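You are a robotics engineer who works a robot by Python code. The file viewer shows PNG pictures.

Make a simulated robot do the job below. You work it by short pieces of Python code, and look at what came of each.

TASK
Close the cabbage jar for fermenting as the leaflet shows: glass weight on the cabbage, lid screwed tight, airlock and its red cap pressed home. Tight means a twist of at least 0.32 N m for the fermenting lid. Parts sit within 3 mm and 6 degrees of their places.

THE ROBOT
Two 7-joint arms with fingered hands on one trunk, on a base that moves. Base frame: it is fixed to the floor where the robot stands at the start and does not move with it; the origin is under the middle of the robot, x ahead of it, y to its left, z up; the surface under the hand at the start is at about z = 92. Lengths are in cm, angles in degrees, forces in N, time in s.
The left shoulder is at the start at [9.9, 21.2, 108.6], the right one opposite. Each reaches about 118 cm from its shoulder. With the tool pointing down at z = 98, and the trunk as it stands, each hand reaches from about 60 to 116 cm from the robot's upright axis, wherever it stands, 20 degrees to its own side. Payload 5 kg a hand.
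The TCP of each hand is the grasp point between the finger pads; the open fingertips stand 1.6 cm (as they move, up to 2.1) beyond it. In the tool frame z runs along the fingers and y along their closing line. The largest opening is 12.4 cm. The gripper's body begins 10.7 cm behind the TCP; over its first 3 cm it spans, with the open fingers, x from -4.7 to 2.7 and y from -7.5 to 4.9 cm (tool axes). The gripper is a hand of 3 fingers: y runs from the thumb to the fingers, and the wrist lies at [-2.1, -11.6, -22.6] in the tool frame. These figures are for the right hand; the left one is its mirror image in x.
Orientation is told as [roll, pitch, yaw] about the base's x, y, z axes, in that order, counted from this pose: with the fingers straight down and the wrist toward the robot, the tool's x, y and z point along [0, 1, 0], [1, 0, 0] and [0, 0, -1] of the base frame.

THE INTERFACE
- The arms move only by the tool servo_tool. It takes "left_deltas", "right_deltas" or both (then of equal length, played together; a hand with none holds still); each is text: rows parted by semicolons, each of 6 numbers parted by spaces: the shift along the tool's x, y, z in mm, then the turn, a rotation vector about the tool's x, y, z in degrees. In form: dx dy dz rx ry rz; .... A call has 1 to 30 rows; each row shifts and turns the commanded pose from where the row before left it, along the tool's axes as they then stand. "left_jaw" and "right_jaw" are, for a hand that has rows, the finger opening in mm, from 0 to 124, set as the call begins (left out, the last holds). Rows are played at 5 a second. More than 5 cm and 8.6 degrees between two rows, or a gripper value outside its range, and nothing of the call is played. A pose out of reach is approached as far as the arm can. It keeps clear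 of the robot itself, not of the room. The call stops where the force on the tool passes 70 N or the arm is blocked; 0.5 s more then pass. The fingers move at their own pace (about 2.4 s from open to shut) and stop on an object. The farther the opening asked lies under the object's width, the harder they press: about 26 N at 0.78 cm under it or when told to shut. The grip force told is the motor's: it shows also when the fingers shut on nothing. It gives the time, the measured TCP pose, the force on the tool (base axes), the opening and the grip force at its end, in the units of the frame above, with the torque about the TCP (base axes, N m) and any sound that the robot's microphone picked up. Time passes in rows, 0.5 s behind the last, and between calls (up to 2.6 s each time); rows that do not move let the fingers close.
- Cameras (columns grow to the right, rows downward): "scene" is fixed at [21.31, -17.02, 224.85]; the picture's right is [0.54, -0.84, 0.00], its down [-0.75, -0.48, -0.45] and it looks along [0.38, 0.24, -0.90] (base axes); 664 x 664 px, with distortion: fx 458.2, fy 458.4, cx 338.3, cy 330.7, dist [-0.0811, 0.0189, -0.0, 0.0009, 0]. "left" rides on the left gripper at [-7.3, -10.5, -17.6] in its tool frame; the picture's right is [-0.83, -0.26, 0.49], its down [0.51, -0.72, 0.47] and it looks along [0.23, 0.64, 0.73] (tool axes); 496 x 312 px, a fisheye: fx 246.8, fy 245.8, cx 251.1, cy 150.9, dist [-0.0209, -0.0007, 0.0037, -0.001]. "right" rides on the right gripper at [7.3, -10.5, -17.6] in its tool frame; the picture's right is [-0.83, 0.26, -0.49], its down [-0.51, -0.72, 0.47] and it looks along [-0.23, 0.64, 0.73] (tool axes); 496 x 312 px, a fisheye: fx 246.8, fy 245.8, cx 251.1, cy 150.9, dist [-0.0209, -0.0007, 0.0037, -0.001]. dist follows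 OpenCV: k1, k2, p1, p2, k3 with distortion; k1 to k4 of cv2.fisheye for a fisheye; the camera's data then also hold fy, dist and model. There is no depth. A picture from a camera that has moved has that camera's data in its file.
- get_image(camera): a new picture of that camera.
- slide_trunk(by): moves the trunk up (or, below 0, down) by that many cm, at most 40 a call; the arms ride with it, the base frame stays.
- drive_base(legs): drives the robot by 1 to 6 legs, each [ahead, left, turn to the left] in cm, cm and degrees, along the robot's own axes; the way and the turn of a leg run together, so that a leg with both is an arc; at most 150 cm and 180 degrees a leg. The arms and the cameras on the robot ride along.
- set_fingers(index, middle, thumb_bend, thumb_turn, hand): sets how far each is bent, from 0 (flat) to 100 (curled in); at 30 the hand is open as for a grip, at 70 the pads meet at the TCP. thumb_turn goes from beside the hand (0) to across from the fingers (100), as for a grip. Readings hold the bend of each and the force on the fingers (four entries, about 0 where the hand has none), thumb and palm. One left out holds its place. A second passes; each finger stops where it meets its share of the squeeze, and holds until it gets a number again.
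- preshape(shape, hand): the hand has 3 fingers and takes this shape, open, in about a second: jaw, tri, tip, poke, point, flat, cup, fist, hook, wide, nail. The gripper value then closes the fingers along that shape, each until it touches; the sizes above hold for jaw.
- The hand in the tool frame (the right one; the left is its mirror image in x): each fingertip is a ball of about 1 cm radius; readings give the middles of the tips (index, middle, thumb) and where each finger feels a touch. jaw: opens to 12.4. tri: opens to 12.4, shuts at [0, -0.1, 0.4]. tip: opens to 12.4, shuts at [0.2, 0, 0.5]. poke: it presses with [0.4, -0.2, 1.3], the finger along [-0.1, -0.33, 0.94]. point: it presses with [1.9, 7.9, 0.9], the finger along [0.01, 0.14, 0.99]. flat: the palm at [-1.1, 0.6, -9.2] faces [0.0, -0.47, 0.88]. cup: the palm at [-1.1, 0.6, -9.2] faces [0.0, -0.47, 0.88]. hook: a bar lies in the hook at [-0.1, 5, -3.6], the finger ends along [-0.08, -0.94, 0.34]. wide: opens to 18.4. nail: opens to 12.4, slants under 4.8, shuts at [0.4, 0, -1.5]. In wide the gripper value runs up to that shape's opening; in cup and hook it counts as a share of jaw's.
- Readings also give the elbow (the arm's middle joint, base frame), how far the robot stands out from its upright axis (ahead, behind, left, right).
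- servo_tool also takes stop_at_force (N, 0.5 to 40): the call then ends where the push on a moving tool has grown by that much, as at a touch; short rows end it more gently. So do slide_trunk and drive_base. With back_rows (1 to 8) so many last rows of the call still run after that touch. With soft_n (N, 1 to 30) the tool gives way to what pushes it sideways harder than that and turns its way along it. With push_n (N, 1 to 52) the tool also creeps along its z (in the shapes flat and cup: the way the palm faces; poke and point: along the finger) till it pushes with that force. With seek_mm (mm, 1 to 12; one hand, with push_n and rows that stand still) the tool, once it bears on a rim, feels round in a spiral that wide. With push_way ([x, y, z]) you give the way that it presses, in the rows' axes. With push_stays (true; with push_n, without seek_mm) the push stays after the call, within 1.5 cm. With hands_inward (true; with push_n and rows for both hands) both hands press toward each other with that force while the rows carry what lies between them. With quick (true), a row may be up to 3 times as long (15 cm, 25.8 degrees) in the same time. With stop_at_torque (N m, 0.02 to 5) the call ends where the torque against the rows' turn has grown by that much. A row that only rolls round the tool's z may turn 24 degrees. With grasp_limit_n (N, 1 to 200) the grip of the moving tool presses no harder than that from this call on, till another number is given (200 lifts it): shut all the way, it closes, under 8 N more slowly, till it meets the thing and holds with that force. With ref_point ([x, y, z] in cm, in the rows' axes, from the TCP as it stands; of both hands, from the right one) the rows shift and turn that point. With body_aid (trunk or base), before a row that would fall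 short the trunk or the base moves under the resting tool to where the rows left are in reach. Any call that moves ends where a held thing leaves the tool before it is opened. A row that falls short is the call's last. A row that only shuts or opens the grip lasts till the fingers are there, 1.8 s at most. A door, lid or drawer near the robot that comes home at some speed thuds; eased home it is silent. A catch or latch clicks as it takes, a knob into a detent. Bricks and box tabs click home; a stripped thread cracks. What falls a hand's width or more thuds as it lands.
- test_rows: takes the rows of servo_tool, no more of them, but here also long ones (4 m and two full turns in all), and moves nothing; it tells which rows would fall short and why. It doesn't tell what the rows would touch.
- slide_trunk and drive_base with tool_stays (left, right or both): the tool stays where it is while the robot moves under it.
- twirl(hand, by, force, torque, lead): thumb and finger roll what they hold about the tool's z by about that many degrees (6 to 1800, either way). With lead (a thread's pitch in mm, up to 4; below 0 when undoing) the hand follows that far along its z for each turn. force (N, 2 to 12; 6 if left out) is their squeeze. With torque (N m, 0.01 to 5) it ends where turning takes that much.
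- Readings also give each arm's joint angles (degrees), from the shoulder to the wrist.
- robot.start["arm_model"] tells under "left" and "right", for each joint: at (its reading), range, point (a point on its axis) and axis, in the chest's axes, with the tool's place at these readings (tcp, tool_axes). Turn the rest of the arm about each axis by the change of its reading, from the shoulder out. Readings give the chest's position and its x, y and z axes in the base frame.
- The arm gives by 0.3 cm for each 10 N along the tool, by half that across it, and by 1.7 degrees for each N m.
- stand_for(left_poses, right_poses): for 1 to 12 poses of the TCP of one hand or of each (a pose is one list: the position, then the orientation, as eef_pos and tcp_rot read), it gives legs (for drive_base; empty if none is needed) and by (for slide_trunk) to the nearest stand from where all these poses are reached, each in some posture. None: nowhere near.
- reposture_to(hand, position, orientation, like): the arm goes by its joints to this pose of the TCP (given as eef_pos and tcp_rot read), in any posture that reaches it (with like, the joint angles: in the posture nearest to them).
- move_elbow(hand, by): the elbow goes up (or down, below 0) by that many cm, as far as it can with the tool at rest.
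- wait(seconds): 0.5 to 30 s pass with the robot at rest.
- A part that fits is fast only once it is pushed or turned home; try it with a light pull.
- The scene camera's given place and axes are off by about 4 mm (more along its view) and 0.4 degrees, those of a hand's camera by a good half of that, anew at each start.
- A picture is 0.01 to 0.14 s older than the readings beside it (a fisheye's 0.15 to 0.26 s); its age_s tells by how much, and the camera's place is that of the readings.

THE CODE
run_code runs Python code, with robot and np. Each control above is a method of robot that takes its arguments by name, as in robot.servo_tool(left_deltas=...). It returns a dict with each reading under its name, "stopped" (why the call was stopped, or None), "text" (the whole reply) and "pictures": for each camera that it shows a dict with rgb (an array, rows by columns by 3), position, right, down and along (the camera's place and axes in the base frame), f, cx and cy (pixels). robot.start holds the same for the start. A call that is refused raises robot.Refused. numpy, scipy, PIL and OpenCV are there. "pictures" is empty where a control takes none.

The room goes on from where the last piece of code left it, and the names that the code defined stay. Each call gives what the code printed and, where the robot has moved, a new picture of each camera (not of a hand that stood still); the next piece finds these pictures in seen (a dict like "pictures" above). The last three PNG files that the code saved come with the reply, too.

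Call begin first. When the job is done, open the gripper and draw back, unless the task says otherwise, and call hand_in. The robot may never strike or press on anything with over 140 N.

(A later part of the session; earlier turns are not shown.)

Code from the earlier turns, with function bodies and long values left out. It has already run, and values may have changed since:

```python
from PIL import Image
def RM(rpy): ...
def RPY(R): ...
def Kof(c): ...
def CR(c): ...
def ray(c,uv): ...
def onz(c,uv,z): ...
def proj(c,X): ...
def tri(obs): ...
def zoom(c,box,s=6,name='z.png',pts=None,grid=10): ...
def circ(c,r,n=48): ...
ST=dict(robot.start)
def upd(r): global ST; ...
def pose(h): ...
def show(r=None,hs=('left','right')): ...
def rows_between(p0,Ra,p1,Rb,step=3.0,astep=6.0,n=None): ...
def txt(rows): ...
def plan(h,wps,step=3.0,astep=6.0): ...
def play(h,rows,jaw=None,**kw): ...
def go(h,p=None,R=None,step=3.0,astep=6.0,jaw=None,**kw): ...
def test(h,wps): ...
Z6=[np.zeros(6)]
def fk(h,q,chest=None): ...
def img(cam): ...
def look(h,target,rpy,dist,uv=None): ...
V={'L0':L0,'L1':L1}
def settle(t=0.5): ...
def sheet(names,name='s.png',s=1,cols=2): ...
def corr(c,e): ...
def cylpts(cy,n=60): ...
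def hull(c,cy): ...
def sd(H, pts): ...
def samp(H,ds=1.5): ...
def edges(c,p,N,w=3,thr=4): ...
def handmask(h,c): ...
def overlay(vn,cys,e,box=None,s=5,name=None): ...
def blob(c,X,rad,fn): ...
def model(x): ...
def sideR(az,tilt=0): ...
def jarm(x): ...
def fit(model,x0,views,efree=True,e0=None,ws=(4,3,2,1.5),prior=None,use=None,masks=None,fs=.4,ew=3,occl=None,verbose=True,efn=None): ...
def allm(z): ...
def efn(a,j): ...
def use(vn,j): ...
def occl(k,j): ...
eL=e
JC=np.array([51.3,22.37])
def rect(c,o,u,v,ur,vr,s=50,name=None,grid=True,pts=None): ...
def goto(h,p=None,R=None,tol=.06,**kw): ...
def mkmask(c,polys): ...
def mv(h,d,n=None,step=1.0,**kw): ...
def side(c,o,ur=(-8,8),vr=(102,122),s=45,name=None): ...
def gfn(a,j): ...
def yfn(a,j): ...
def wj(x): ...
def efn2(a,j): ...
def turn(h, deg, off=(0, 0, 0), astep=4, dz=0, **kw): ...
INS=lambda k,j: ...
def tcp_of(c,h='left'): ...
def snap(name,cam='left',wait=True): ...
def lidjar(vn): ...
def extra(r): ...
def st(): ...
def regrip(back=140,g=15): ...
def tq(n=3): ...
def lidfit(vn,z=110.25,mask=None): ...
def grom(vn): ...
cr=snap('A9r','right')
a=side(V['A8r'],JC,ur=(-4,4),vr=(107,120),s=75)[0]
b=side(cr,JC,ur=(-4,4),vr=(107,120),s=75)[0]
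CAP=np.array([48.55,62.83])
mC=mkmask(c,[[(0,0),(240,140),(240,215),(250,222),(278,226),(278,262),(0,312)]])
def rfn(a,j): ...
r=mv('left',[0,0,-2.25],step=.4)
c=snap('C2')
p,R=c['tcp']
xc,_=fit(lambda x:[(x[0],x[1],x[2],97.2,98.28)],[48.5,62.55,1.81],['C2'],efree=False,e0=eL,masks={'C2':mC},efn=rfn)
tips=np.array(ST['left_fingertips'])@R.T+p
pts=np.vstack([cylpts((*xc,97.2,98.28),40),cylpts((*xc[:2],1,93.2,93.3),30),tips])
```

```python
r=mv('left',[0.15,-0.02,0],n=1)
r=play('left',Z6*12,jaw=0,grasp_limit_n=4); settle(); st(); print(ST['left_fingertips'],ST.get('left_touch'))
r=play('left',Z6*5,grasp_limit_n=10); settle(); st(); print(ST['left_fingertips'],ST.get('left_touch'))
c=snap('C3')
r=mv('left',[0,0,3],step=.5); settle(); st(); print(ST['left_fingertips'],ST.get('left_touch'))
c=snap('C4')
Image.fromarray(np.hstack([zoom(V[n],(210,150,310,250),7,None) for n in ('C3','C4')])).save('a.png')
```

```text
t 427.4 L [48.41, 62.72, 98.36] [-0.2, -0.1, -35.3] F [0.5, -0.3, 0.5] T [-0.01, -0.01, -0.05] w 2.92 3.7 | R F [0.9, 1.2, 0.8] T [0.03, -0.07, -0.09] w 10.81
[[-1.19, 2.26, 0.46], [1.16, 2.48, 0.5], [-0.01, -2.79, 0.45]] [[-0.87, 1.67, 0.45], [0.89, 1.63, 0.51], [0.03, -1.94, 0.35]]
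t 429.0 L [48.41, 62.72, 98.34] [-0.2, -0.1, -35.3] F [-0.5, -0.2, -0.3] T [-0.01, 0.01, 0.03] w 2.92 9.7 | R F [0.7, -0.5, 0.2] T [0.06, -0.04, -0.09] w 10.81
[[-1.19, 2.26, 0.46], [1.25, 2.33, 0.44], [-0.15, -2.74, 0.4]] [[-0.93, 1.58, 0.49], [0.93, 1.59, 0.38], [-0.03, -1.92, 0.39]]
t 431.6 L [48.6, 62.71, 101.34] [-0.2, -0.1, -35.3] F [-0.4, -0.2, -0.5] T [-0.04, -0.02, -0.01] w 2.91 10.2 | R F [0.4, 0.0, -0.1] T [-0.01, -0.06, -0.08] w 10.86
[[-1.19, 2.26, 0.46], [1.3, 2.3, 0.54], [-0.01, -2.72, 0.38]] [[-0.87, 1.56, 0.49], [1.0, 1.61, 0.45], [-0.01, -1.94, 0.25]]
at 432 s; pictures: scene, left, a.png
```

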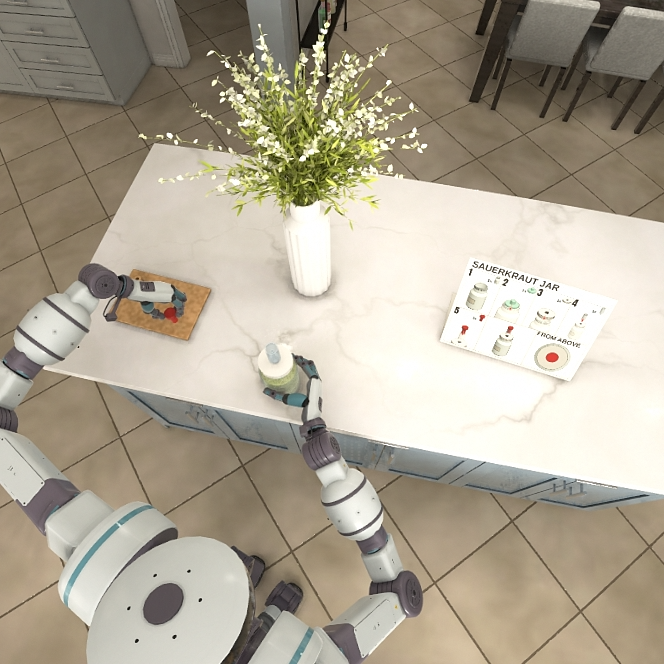

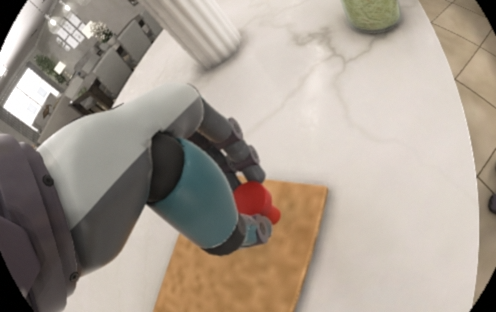

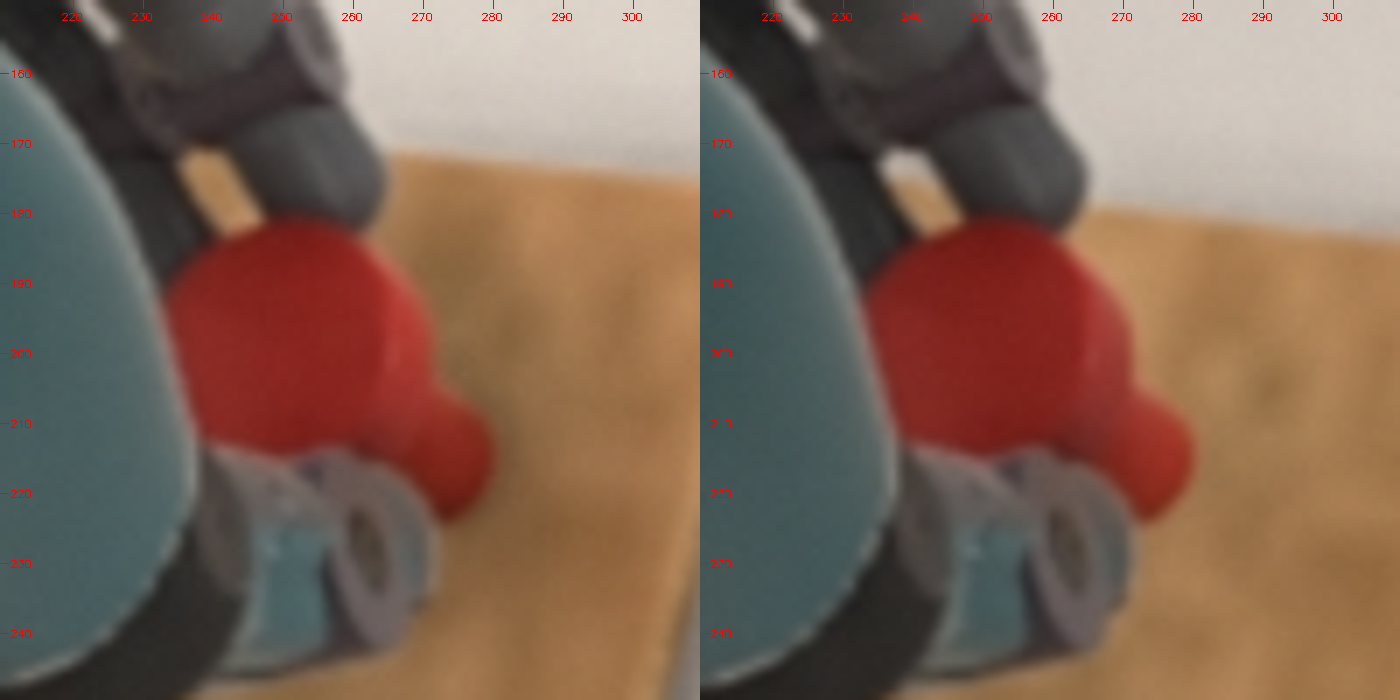

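```python
c=V['A9']; p,R=c['tcp']
A=np.array([51.1,22.55])
test('left',[([49,60,127],None),(np.r_[A,127],None),(np.r_[A,119],None)])
r=mv('left',[0,0,10],step=2)
r=play('left',plan('left',[([49,55,127],None),(np.r_[A,127],[0,0,-35])],step=2.5,astep=3))
r=goto('left',np.r_[A,124.3],[0,0,-35],step=1); st()
cl=snap('C5');cr=snap('C5r','right'); side(cr,JC,ur=(-5,5),vr=(110,126),s=60,name='a.png');
zoom(cl,(220,160,340,270),8,'b.png');
```

```text
8 rows: every row is in reach
left fingertips at the last pose, as now bent (base frame): [[52.2, 20.2, 118.4], [53.6, 22.2, 118.4], [48.8, 24.0, 118.6]]
t 441.7 L [51.27, 22.47, 124.32] [0.1, 0.3, -34.9] F [0.2, -0.7, -0.8] T [0.01, 0.01, -0.03] w 2.71 9.9 | R F [0.7, 0.1, 1.0] T [-0.01, -0.1, -0.06] w 10.76
at 443 s; pictures: scene, left, a.png, b.png
```

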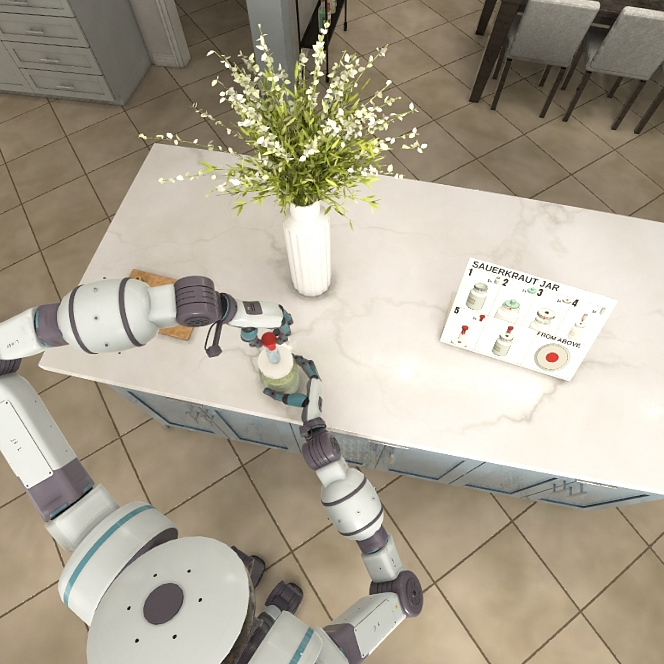

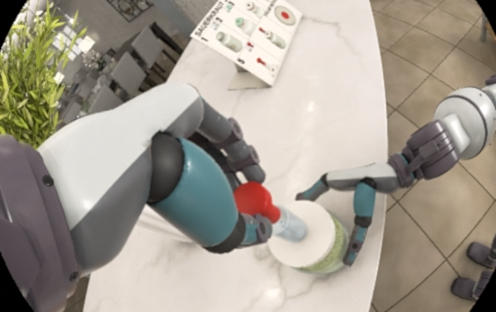

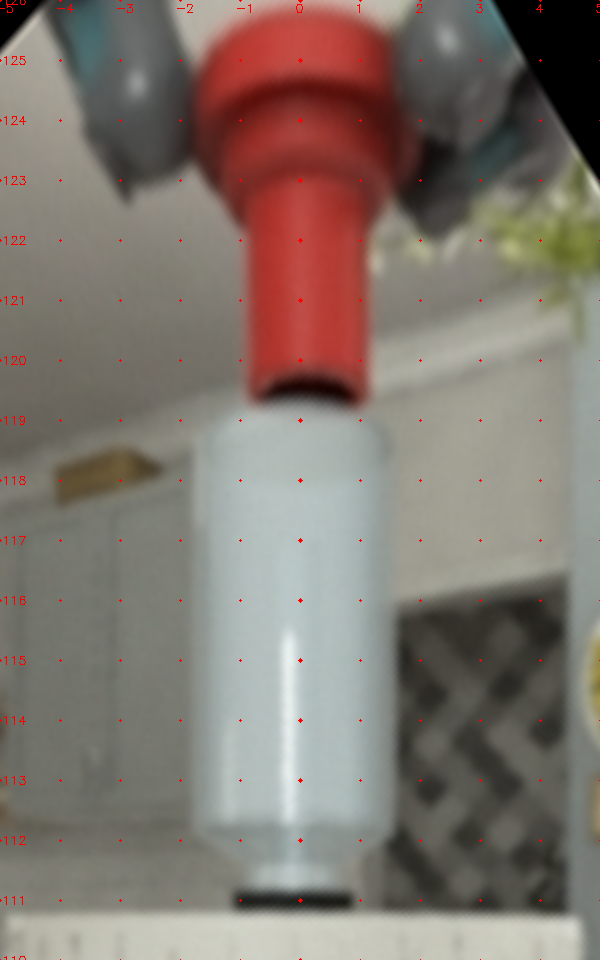

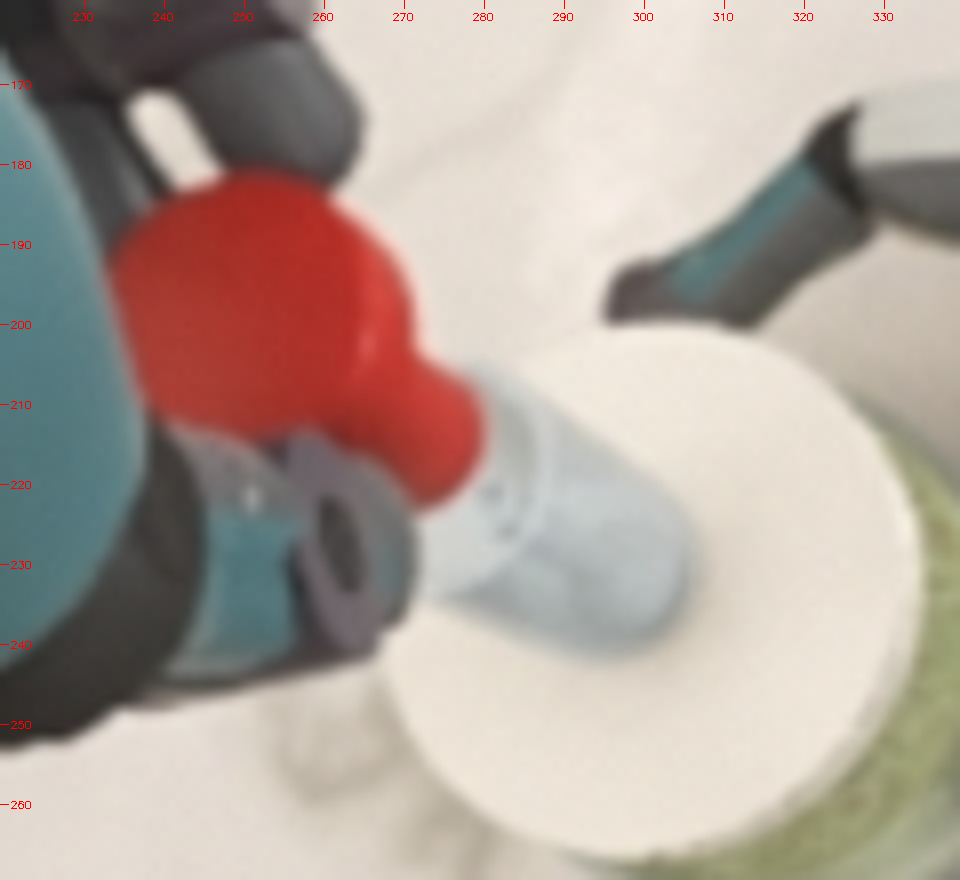

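```python
mH=mkmask(c,[[(0,0),(268,150),(264,184),(250,179),(234,190),(240,212),(260,213),(274,224),(274,242),(0,312)]])
mLid=mkmask(c,[[(0,0),(290,150),(292,215),(280,240),(265,250),(0,312)]])
def capair(vn):
    c=V[vn]; p,R=c['tcp']; zt=p[2]-0.05
    xc,_=fit(lambda x:[(x[0],x[1],1.82,zt-1.08,zt),(x[2],x[3],1.0,zt-5.07,zt-1.9)],[*p[:2],*p[:2]],[vn],efree=False,e0=eL,masks={vn:mH},efn=rfn)
    xl,_=fit(lambda x:[(x[0],x[1],x[2],108.47,110.25)],[51.2,22.55,4.69],[vn],efree=False,e0=eL,masks={vn:mLid},ws=(5,3,2,1.5))
    xa,_=fit(lambda x:[(x[0],x[1],1.66,111.65,118.15)],xl[:2],[vn],efree=False,e0=eL,masks={vn:mkmask(c,[[(0,0),(275,150),(282,208),(280,220),(275,238),(0,312)]])},ws=(3,2,1.5))
    print('head',xc[:2],'stem',xc[2:],'lid',xl,'air',xa,'stem->air',xa-xc[2:],'stem->lid',xl[:2]-xc[2:],p,RPY(R))
    overlay(vn,[(*xc[:2],1.82,zt-1.08,zt),(*xc[2:],1.0,zt-5.07,zt-5.06),(*xa,1.66,111.65,118.15),(*xl,110.24,110.25)],eL,s=8,name='b.png')
capair('C5')
```

```text
n 37 med 0.059 rms 0.161
n 102 med 0.103 rms 0.224
n 50 med 0.164 rms 0.322
head [51.35 22.48] stem [51.39 22.47] lid [51.23 22.67  4.7 ] air [51.2  22.65] stem->air [-0.19  0.18] stem->lid [-0.16  0.19] [ 51.21  22.48 124.17] [ -0.04   0.32 -34.97]
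at 443 s; pictures: b.png
```

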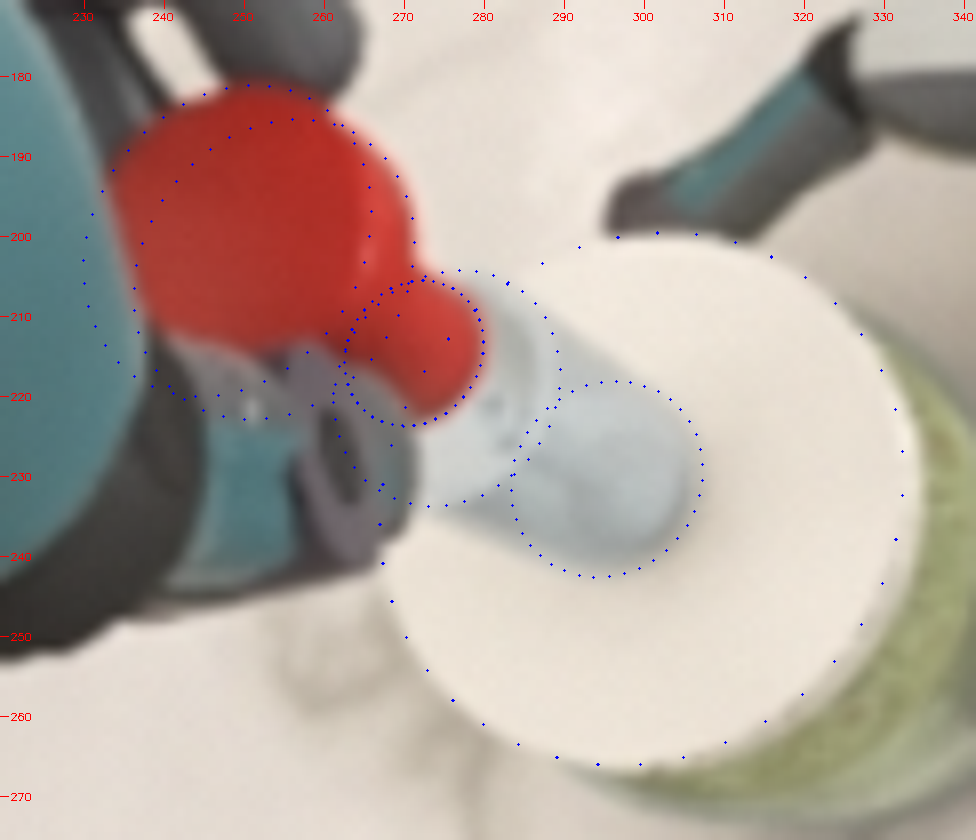

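```python
r=mv('left',[-0.18,0.18,0],n=2); settle()
r=mv('left',[0,0,-3.6],step=.15,stop_at_force=3); extra(r); settle(.8); st(); print(ST['left_mean force'])
cl=snap('C6');cr=snap('C6r','right'); side(cr,JC,ur=(-5,5),vr=(110,124),s=65,name='a.png'); capair('C6')
```

```text
["left joints allow a turn about the tool's z of: [170.0, -150.0]"]
t 449.7 L [50.95, 22.61, 120.66] [0.0, 0.3, -34.9] F [0.3, -0.3, 0.5] T [-0.02, 0.02, 0.02] w 2.67 10.0 | R F [2.1, -1.5, 1.2] T [0.02, -0.04, 0.06] w 10.99
[0.04, 0.2, -0.16]
n 33 med 0.114 rms 0.147
n 98 med 0.094 rms 0.236
n 36 med 0.185 rms 0.294
head [51.14 22.59] stem [51.17 22.71] lid [51.36 22.65  4.7 ] air [51.37 22.65] stem->air [ 0.2  -0.06] stem->lid [ 0.19 -0.06] [ 51.02  22.66 120.55] [ -0.     0.24 -34.92]
at 451 s; pictures: scene, left, a.png, b.png
```

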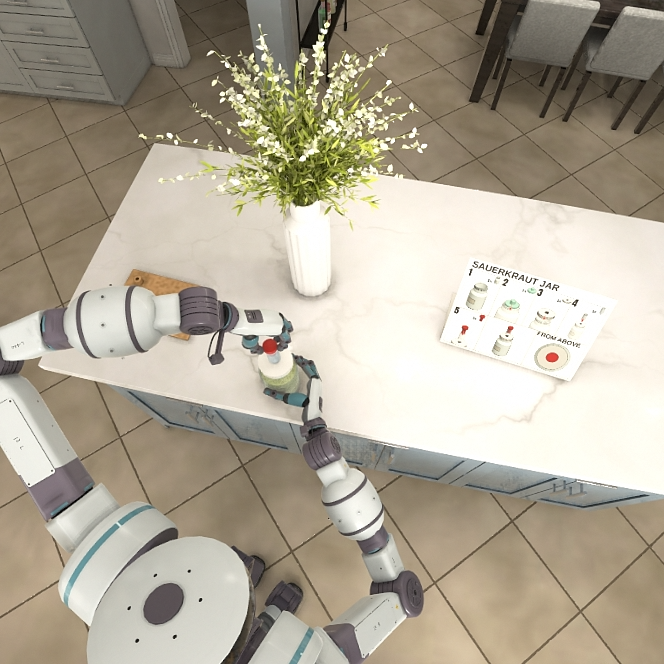

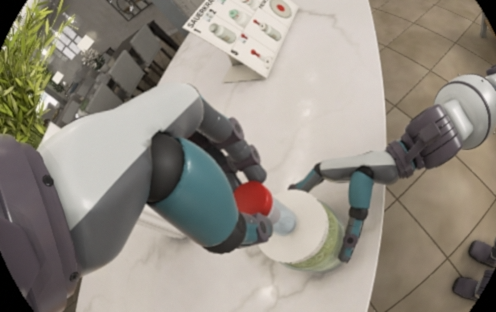

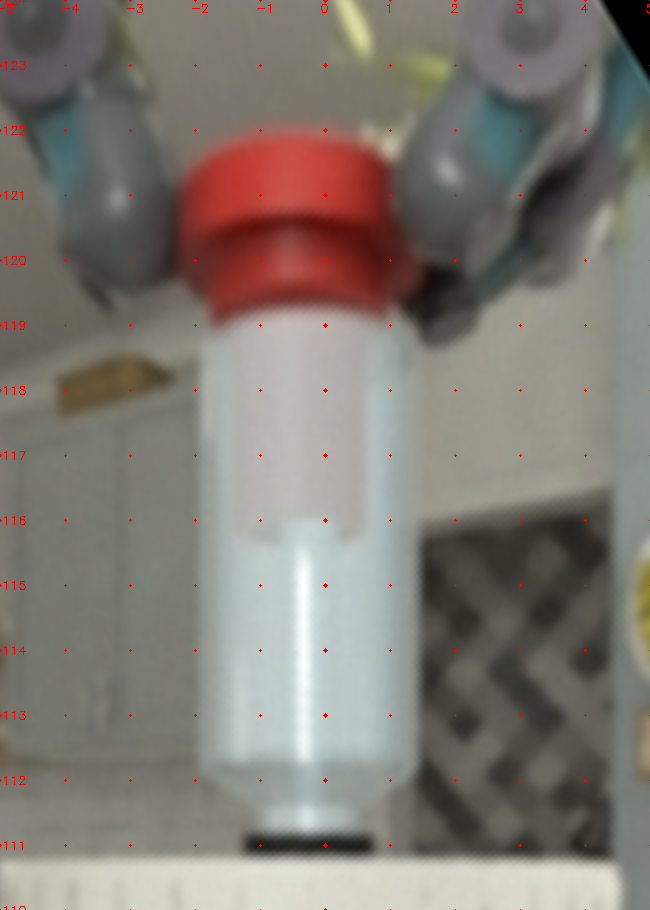

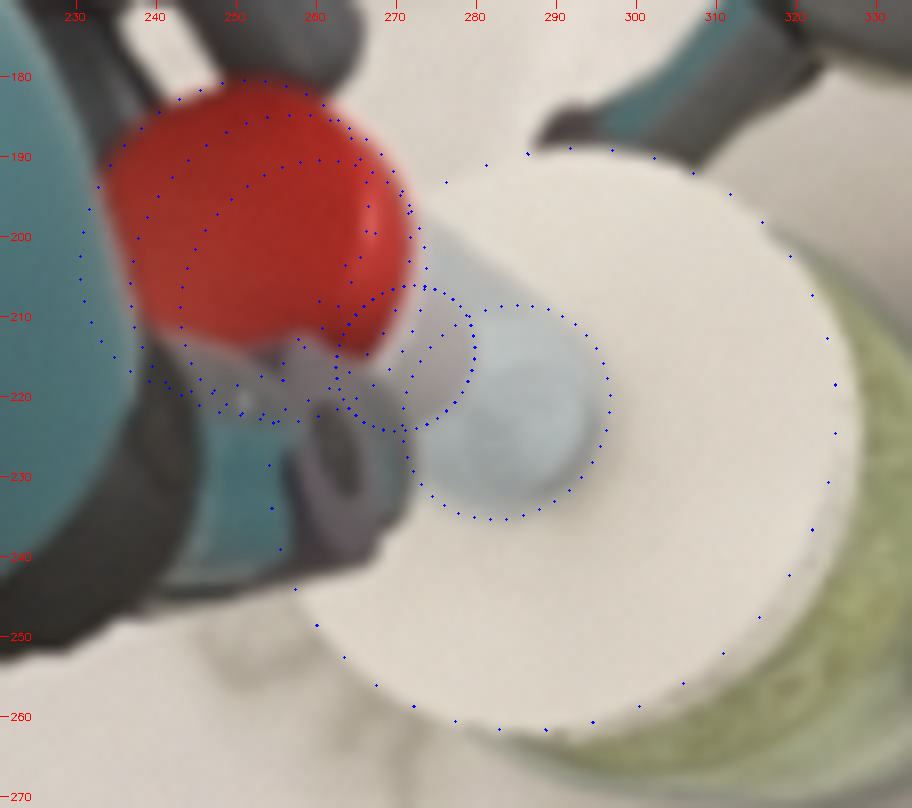

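```python
r=mv('left',[0.19,0.04,0],n=2); settle()
cr=snap('C7r','right',wait=False)
r=mv('left',[0,0,-1.7],step=.07,stop_at_force=4); extra(r); settle(.8); st(); print(ST['left_mean force'])
cl=snap('C8');cr=snap('C8r','right')
a=side(V['C7r'],JC,ur=(-4,4),vr=(110,124),s=65)[0]; b=side(cr,JC,ur=(-4,4),vr=(110,124),s=65)[0]; Image.fromarray(np.hstack([a,b])).save('a.png')
```

```text
STOPPED: stopped in row 23 (left hand): the force on the tool changed by as much as was asked; the commanded pose now lies on the row's line, as far along as the tool got
["left joints allow a turn about the tool's z of: [180.0, -150.0]", "stopped in row 23 (left hand): the force on the tool changed by as much as was asked; the commanded pose now lies on the row's line, as far along as the tool got"]
t 457.8 L [51.08, 22.56, 119.29] [-0.1, 0.3, -35.0] F [-0.1, -0.5, 0.4] T [-0.01, 0.02, 0.01] w 2.81 10.4 | R F [0.7, 0.6, 1.0] T [0.01, -0.03, 0.06] w 10.99
[0.01, -0.37, 0.81]
at 459 s; pictures: scene, left, a.png
```

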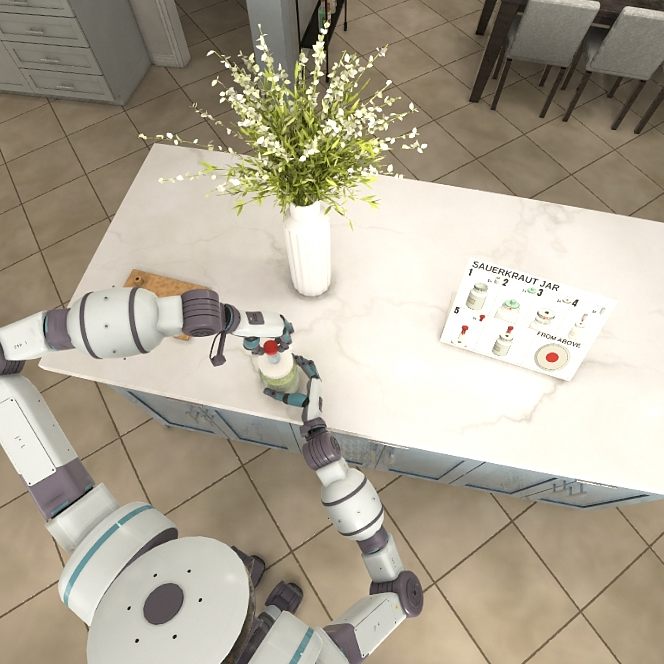

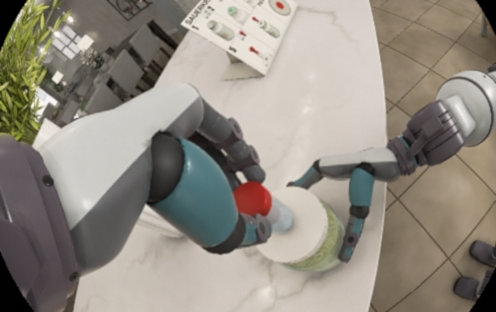

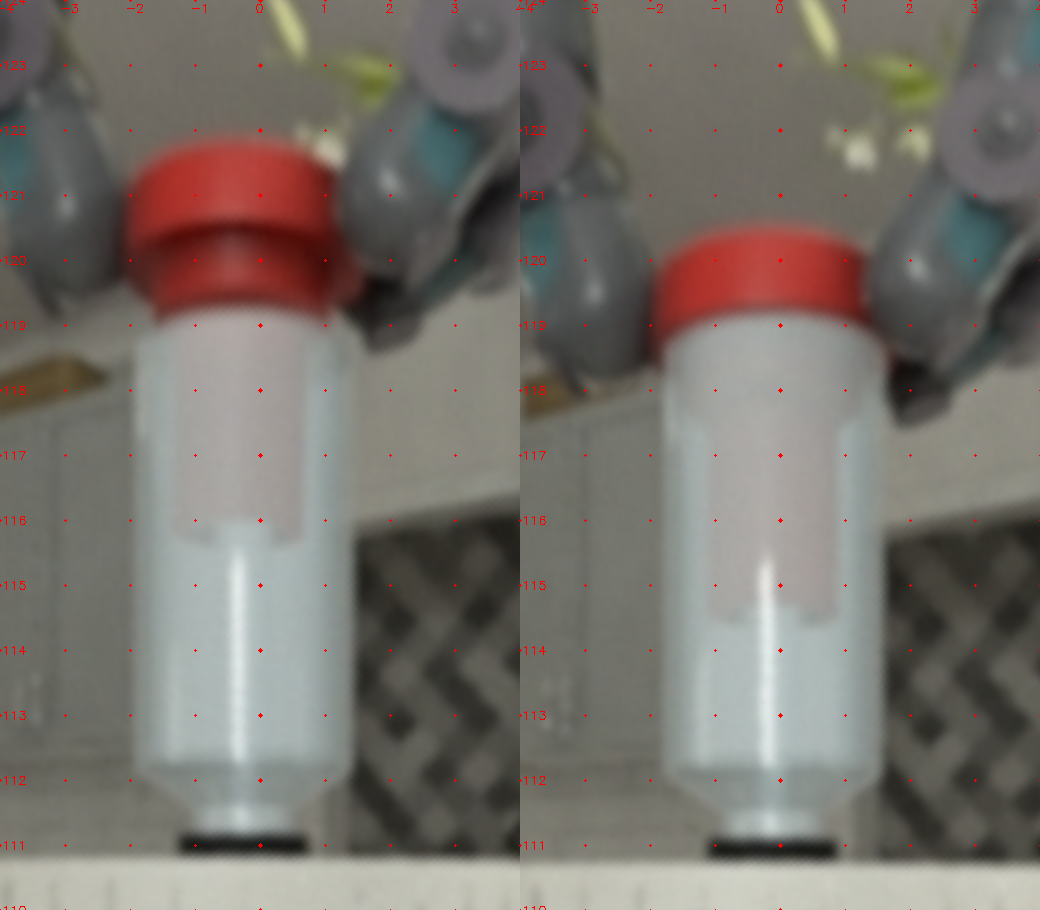

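```python
for i in range(8):
    r=mv('left',[0,0,-0.15],n=3,stop_at_force=10,grasp_limit_n=18); extra(r); r2=settle(.6); print(ST['left_eef_pos'],ST['left_mean force'],ST['left_grip_force'],ST.get('left_touch'),'heard' in r2['text'])
    if ST['left_mean force'][2]>12: break
cr=snap('C9r','right')
side(cr,JC,ur=(-4,4),vr=(110,124),s=65,name='a.png');
```

```text
["left joints allow a turn about the tool's z of: [180.0, -150.0]"]
[51.04, 22.62, 119.19] [0.28, 0.13, 4.52] 17.9 [[-0.87, 1.74, 0.53], [0.88, 1.71, 0.38], [0.05, -1.78, 0.39]] False
["left joints allow a turn about the tool's z of: [180.0, -150.0]"]
[51.15, 22.58, 119.33] [-2.62, 0.94, 5.86] 18.2 [[-0.87, 1.67, 0.6], [0.87, 1.7, 0.39], [0.02, -1.93, 0.37]] False
["left joints allow a turn about the tool's z of: [180.0, -150.0]"]
[50.91, 22.67, 119.26] [-0.34, 0.48, 7.54] 17.4 [[-0.89, 1.51, 0.58], [0.92, 1.72, 0.47], [0.01, -1.8, 0.38]] False
["left joints allow a turn about the tool's z of: [180.0, -150.0]", 'heard: snap']
[50.91, 22.67, 119.23] [-1.47, -0.47, 9.85] 18.2 [[-0.94, 1.62, 0.54], [0.88, 1.69, 0.49], [0.02, -1.8, 0.36]] False
["left joints allow a turn about the tool's z of: [180.0, -150.0]"]
[51.04, 22.61, 119.26] [-1.8, -0.17, 11.59] 18.3 [[-0.93, 1.62, 0.47], [0.91, 1.72, 0.38], [0.01, -1.85, 0.38]] False
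["left joints allow a turn about the tool's z of: [180.0, -150.0]"]
[51.0, 22.5, 119.13] [-1.64, 0.67, 14.92] 17.9 [[-0.82, 1.61, 0.49], [1.0, 1.77, 0.41], [-0.06, -1.89, 0.32]] False
at 468 s; pictures: scene, a.png
```

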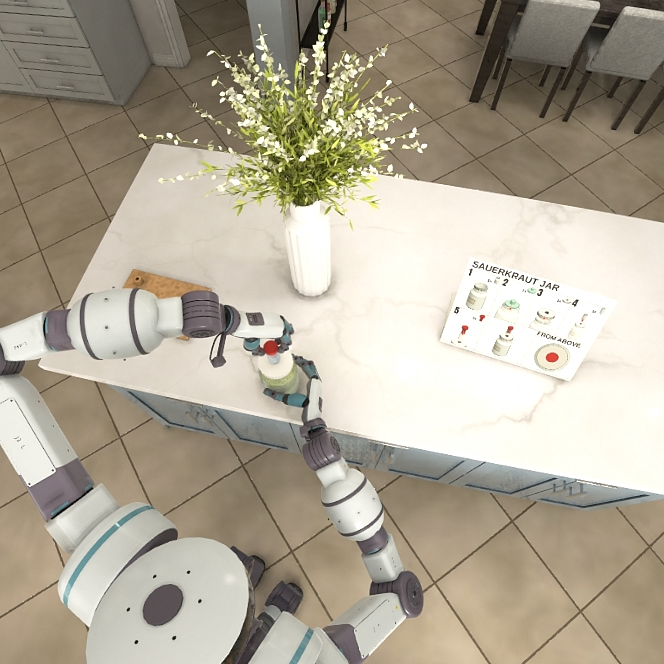

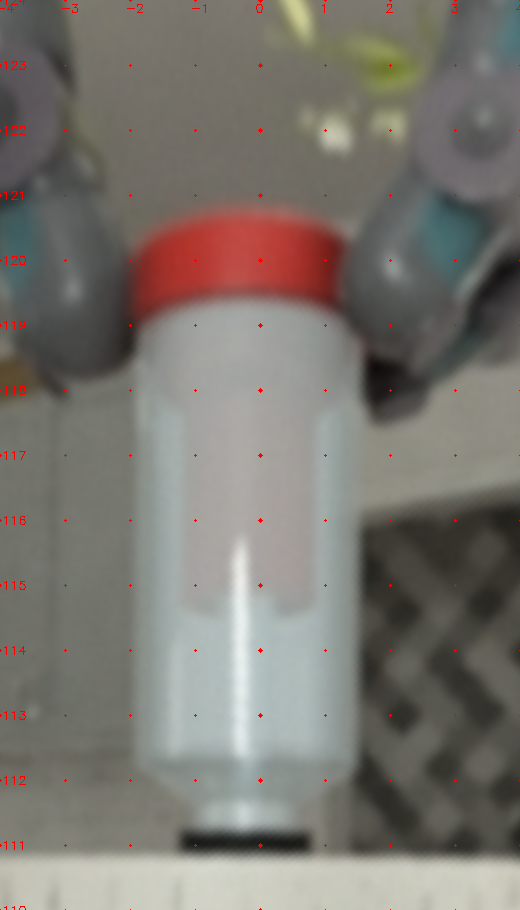

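```python
r=mv('left',[-0.03,0,0.7],n=5); extra(r); settle(.6); print(ST['left_eef_pos'],ST['left_mean force'])
for i in range(9):
    if ST['left_mean force'][2]<-1.4: break
    r=mv('left',[0,0,0.07],n=2); r2=settle(.8); print(ST['left_eef_pos'],ST['left_mean force'],'heard' in r['text']+r2['text'])
cr=snap('C10r','right')
side(cr,JC,ur=(-4,4),vr=(110,124),s=65,name='a.png');
```

```text
["left joints allow a turn about the tool's z of: [180.0, -150.0]"]
[51.02, 22.59, 119.2] [-0.59, -0.33, 2.57]
[51.02, 22.59, 119.19] [-0.77, -0.41, 2.89] False
[51.04, 22.63, 119.19] [-1.1, -0.42, 2.11] False
[51.05, 22.62, 119.21] [-1.81, 0.58, -0.29] False
[51.11, 22.67, 119.29] [-1.65, -1.48, -2.63] False
at 476 s; pictures: scene, a.png
```

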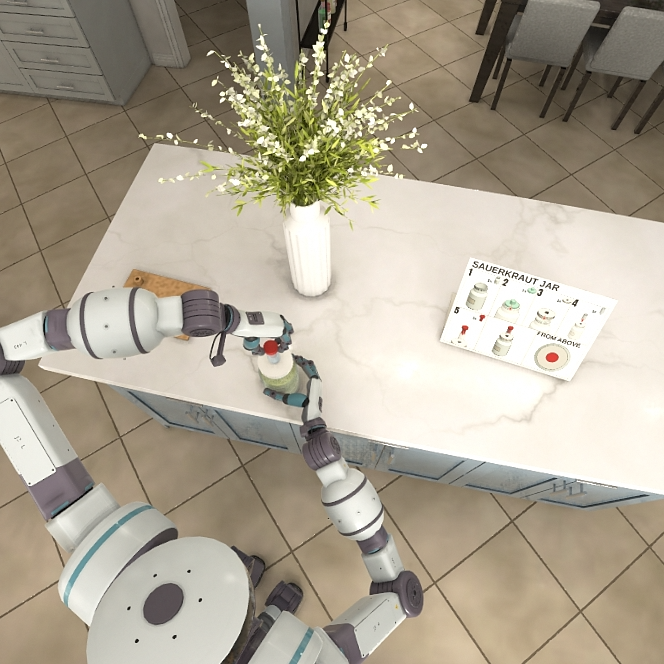

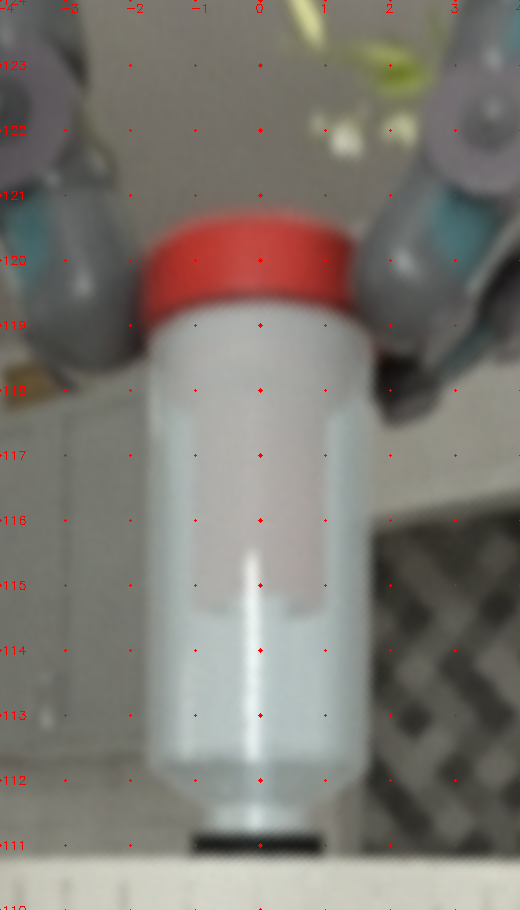

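```python
r=mv('left',[-0.03,-0.02,-0.15],n=2); extra(r); settle(); print(ST['left_mean force'])
r=play('left',Z6*6,jaw=80); extra(r)
r=mv('left',[0,0,6],step=1,stop_at_force=4); extra(r)
r=go('left',[42,45,126],[0,0,-25])
cr=snap('F1r','right')
r=play('right',Z6*8,jaw=150); extra(r); show(r,['right'])
p,R=pose('right'); r=mv('right',-R[:,2]*13,step=1,stop_at_force=5); extra(r)
cr=snap('F2r','right'); st()
a=side(V['F1r'],[51.25,22.65],ur=(-7,7),vr=(100,123),s=45)[0]; b=side(cr,[51.25,22.65],ur=(-7,7),vr=(100,123),s=45)[0]; Image.fromarray(np.hstack([a,b])).save('a.png')
```

```text
["left joints allow a turn about the tool's z of: [180.0, -150.0]"]
[-1.73, -1.29, 1.17]
["left joints allow a turn about the tool's z of: [180.0, -150.0]"]
["left joints allow a turn about the tool's z of: [150.0, -140.0]"]
["right joints allow a turn about the tool's z of: [120.0, -340.0]"]
right t 489.2 pos [51.29, 21.94, 100.07] rot [80.0, 0.1, -1.8] F [-0.8, 0.6, -1.0] T [0.02, -0.03, 0.0] w 15.02 gf 0.1 
    q [58.8, 22.2, -52.2, 117.9, 17.1, -36.0, 106.7] elb [19.82, -36.93, 85.69] ff [0.1, 0.1, 0.0, 0.0, 0.0, 0.0]
["right joints allow a turn about the tool's z of: [170.0, -360.0]"]
t 495.4 L [42.08, 44.78, 125.6] [0.1, 0.1, -25.0] F [-0.5, 0.8, -0.1] T [-0.01, 0.02, 0.02] w 8.12 0.1 | R F [0.3, -0.3, -0.1] T [-0.03, -0.01, 0.01] w 15.02
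at 495 s; pictures: scene, right, left, a.png
```

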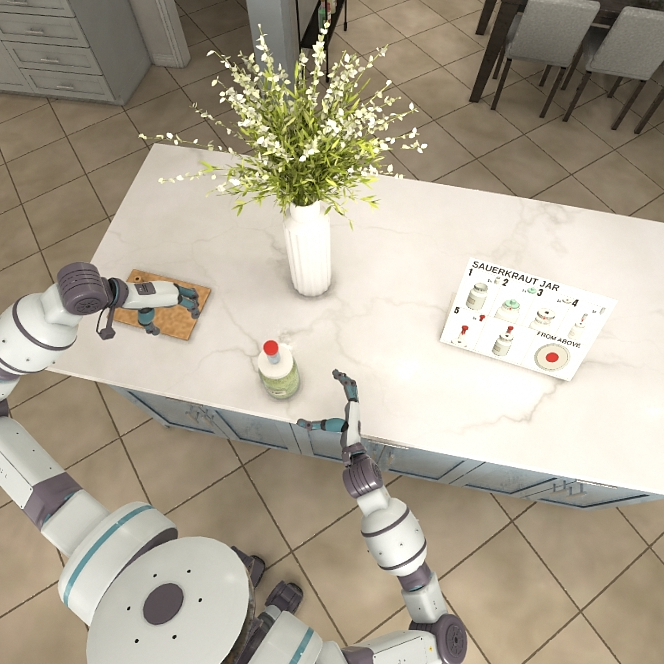

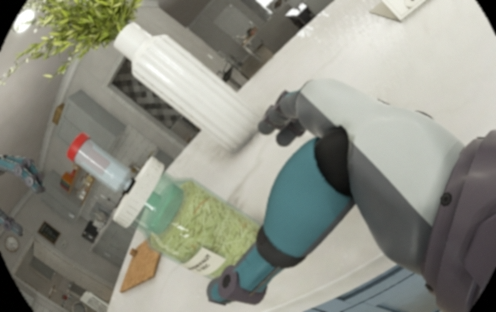

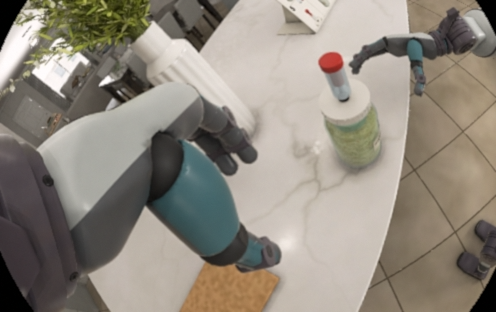

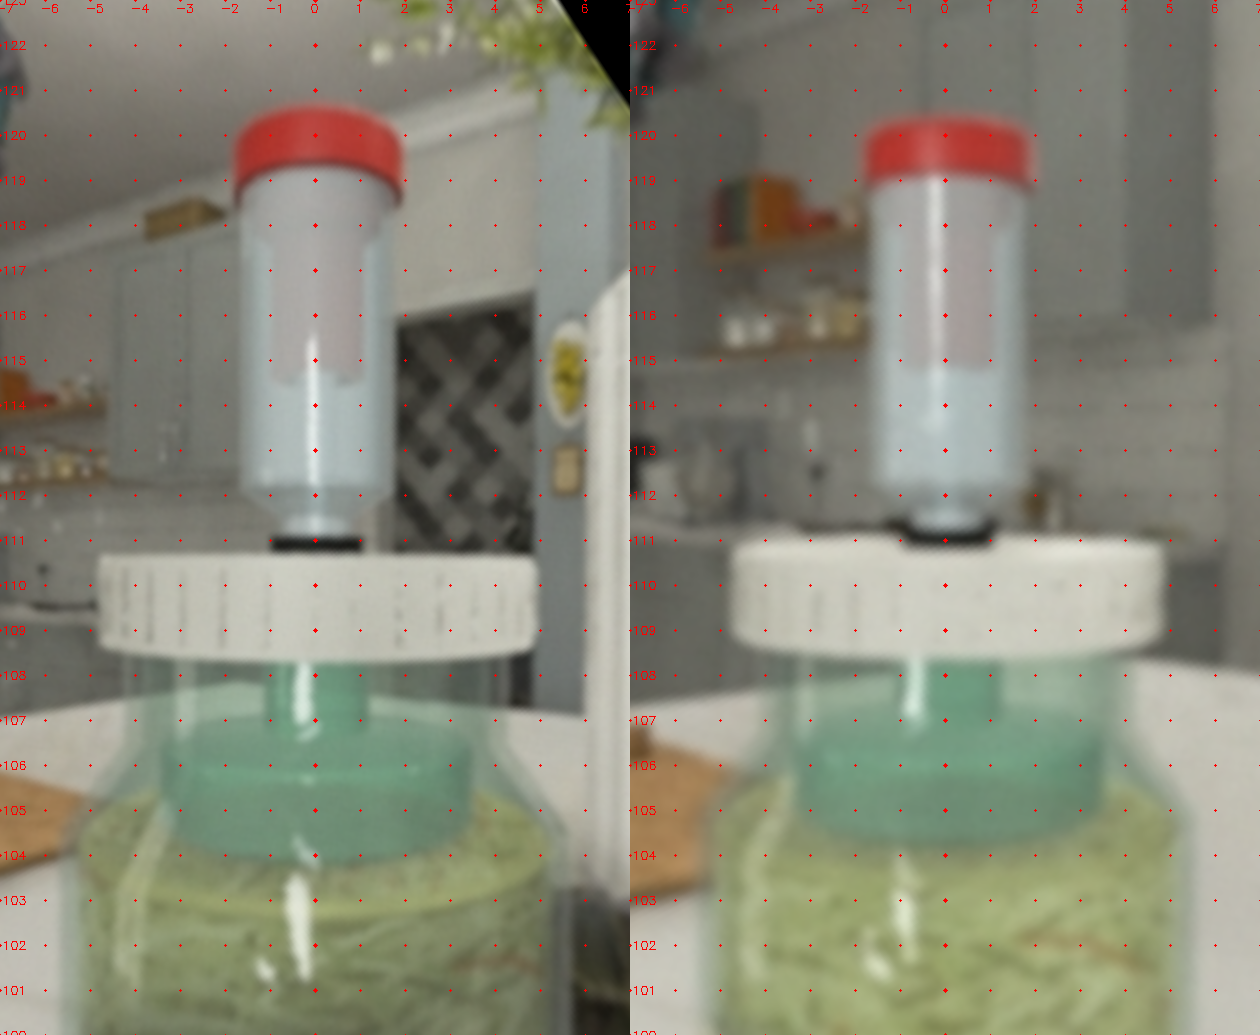

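```python
rpy=[0,-45,-55]; p=look('left',[51.25,22.65,109],rpy,33); print(p)
r=go('left',p+[0,0,2],rpy); c=snap('F3'); 
print(side(corr(c,eL),[51.25,22.65],ur=(-7,7),vr=(100,122),s=48,name='a.png')[1])
r=go('left',[40,55,124],[0,0,-10],jaw=124)
r=mv('right',[-2,-10,10],step=2); show(r)
```

```text
[ 52.98  38.37 112.41]
[-0.88 -0.48  0.  ]
left t 503.1 pos [39.95, 55.12, 124.14] rot [-0.2, 0.0, -9.8] F [0.5, 0.2, -0.2] T [-0.01, 0.0, 0.0] w 12.28 gf 0.0 
    q [2.0, 82.9, 62.8, 113.6, 92.8, -89.8, 9.6] elb [-4.87, 69.08, 120.13] ff [0.1, 0.0, 0.0, 0.1, 0.0, 0.0]
right t 503.1 pos [48.86, -0.96, 112.11] rot [79.9, 0.1, -1.8] F [1.1, 0.0, -0.3] T [0.01, 0.02, 0.02] w 15.02 gf 0.0 
    q [65.9, 55.9, -43.9, 133.2, 43.8, -28.0, 109.2] elb [13.98, -59.62, 101.92] ff [0.1, 0.0, 0.0, 0.1, 0.0, 0.0]
at 503 s; pictures: scene, right, left, a.png
```

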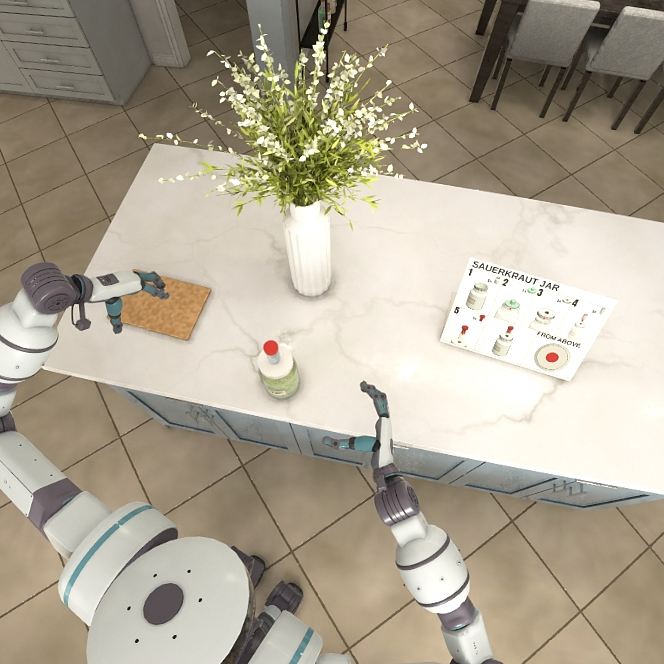

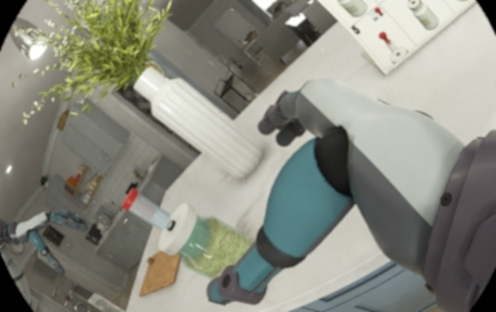

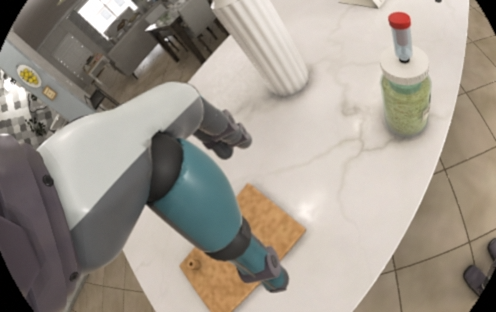

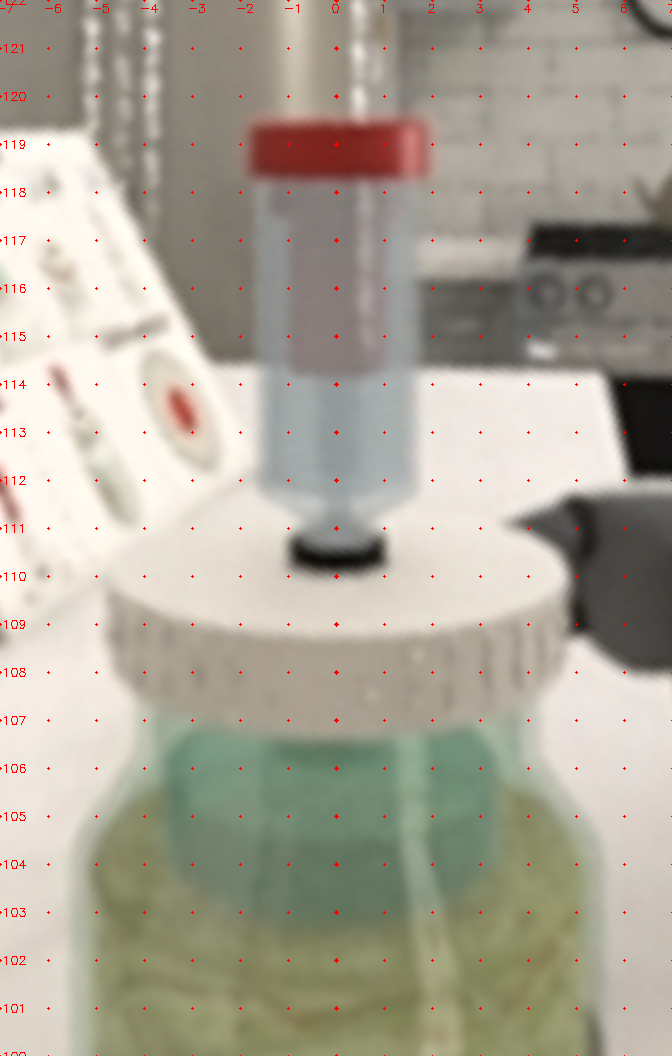

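Request:
hand_in()

```text
Handed in.
```

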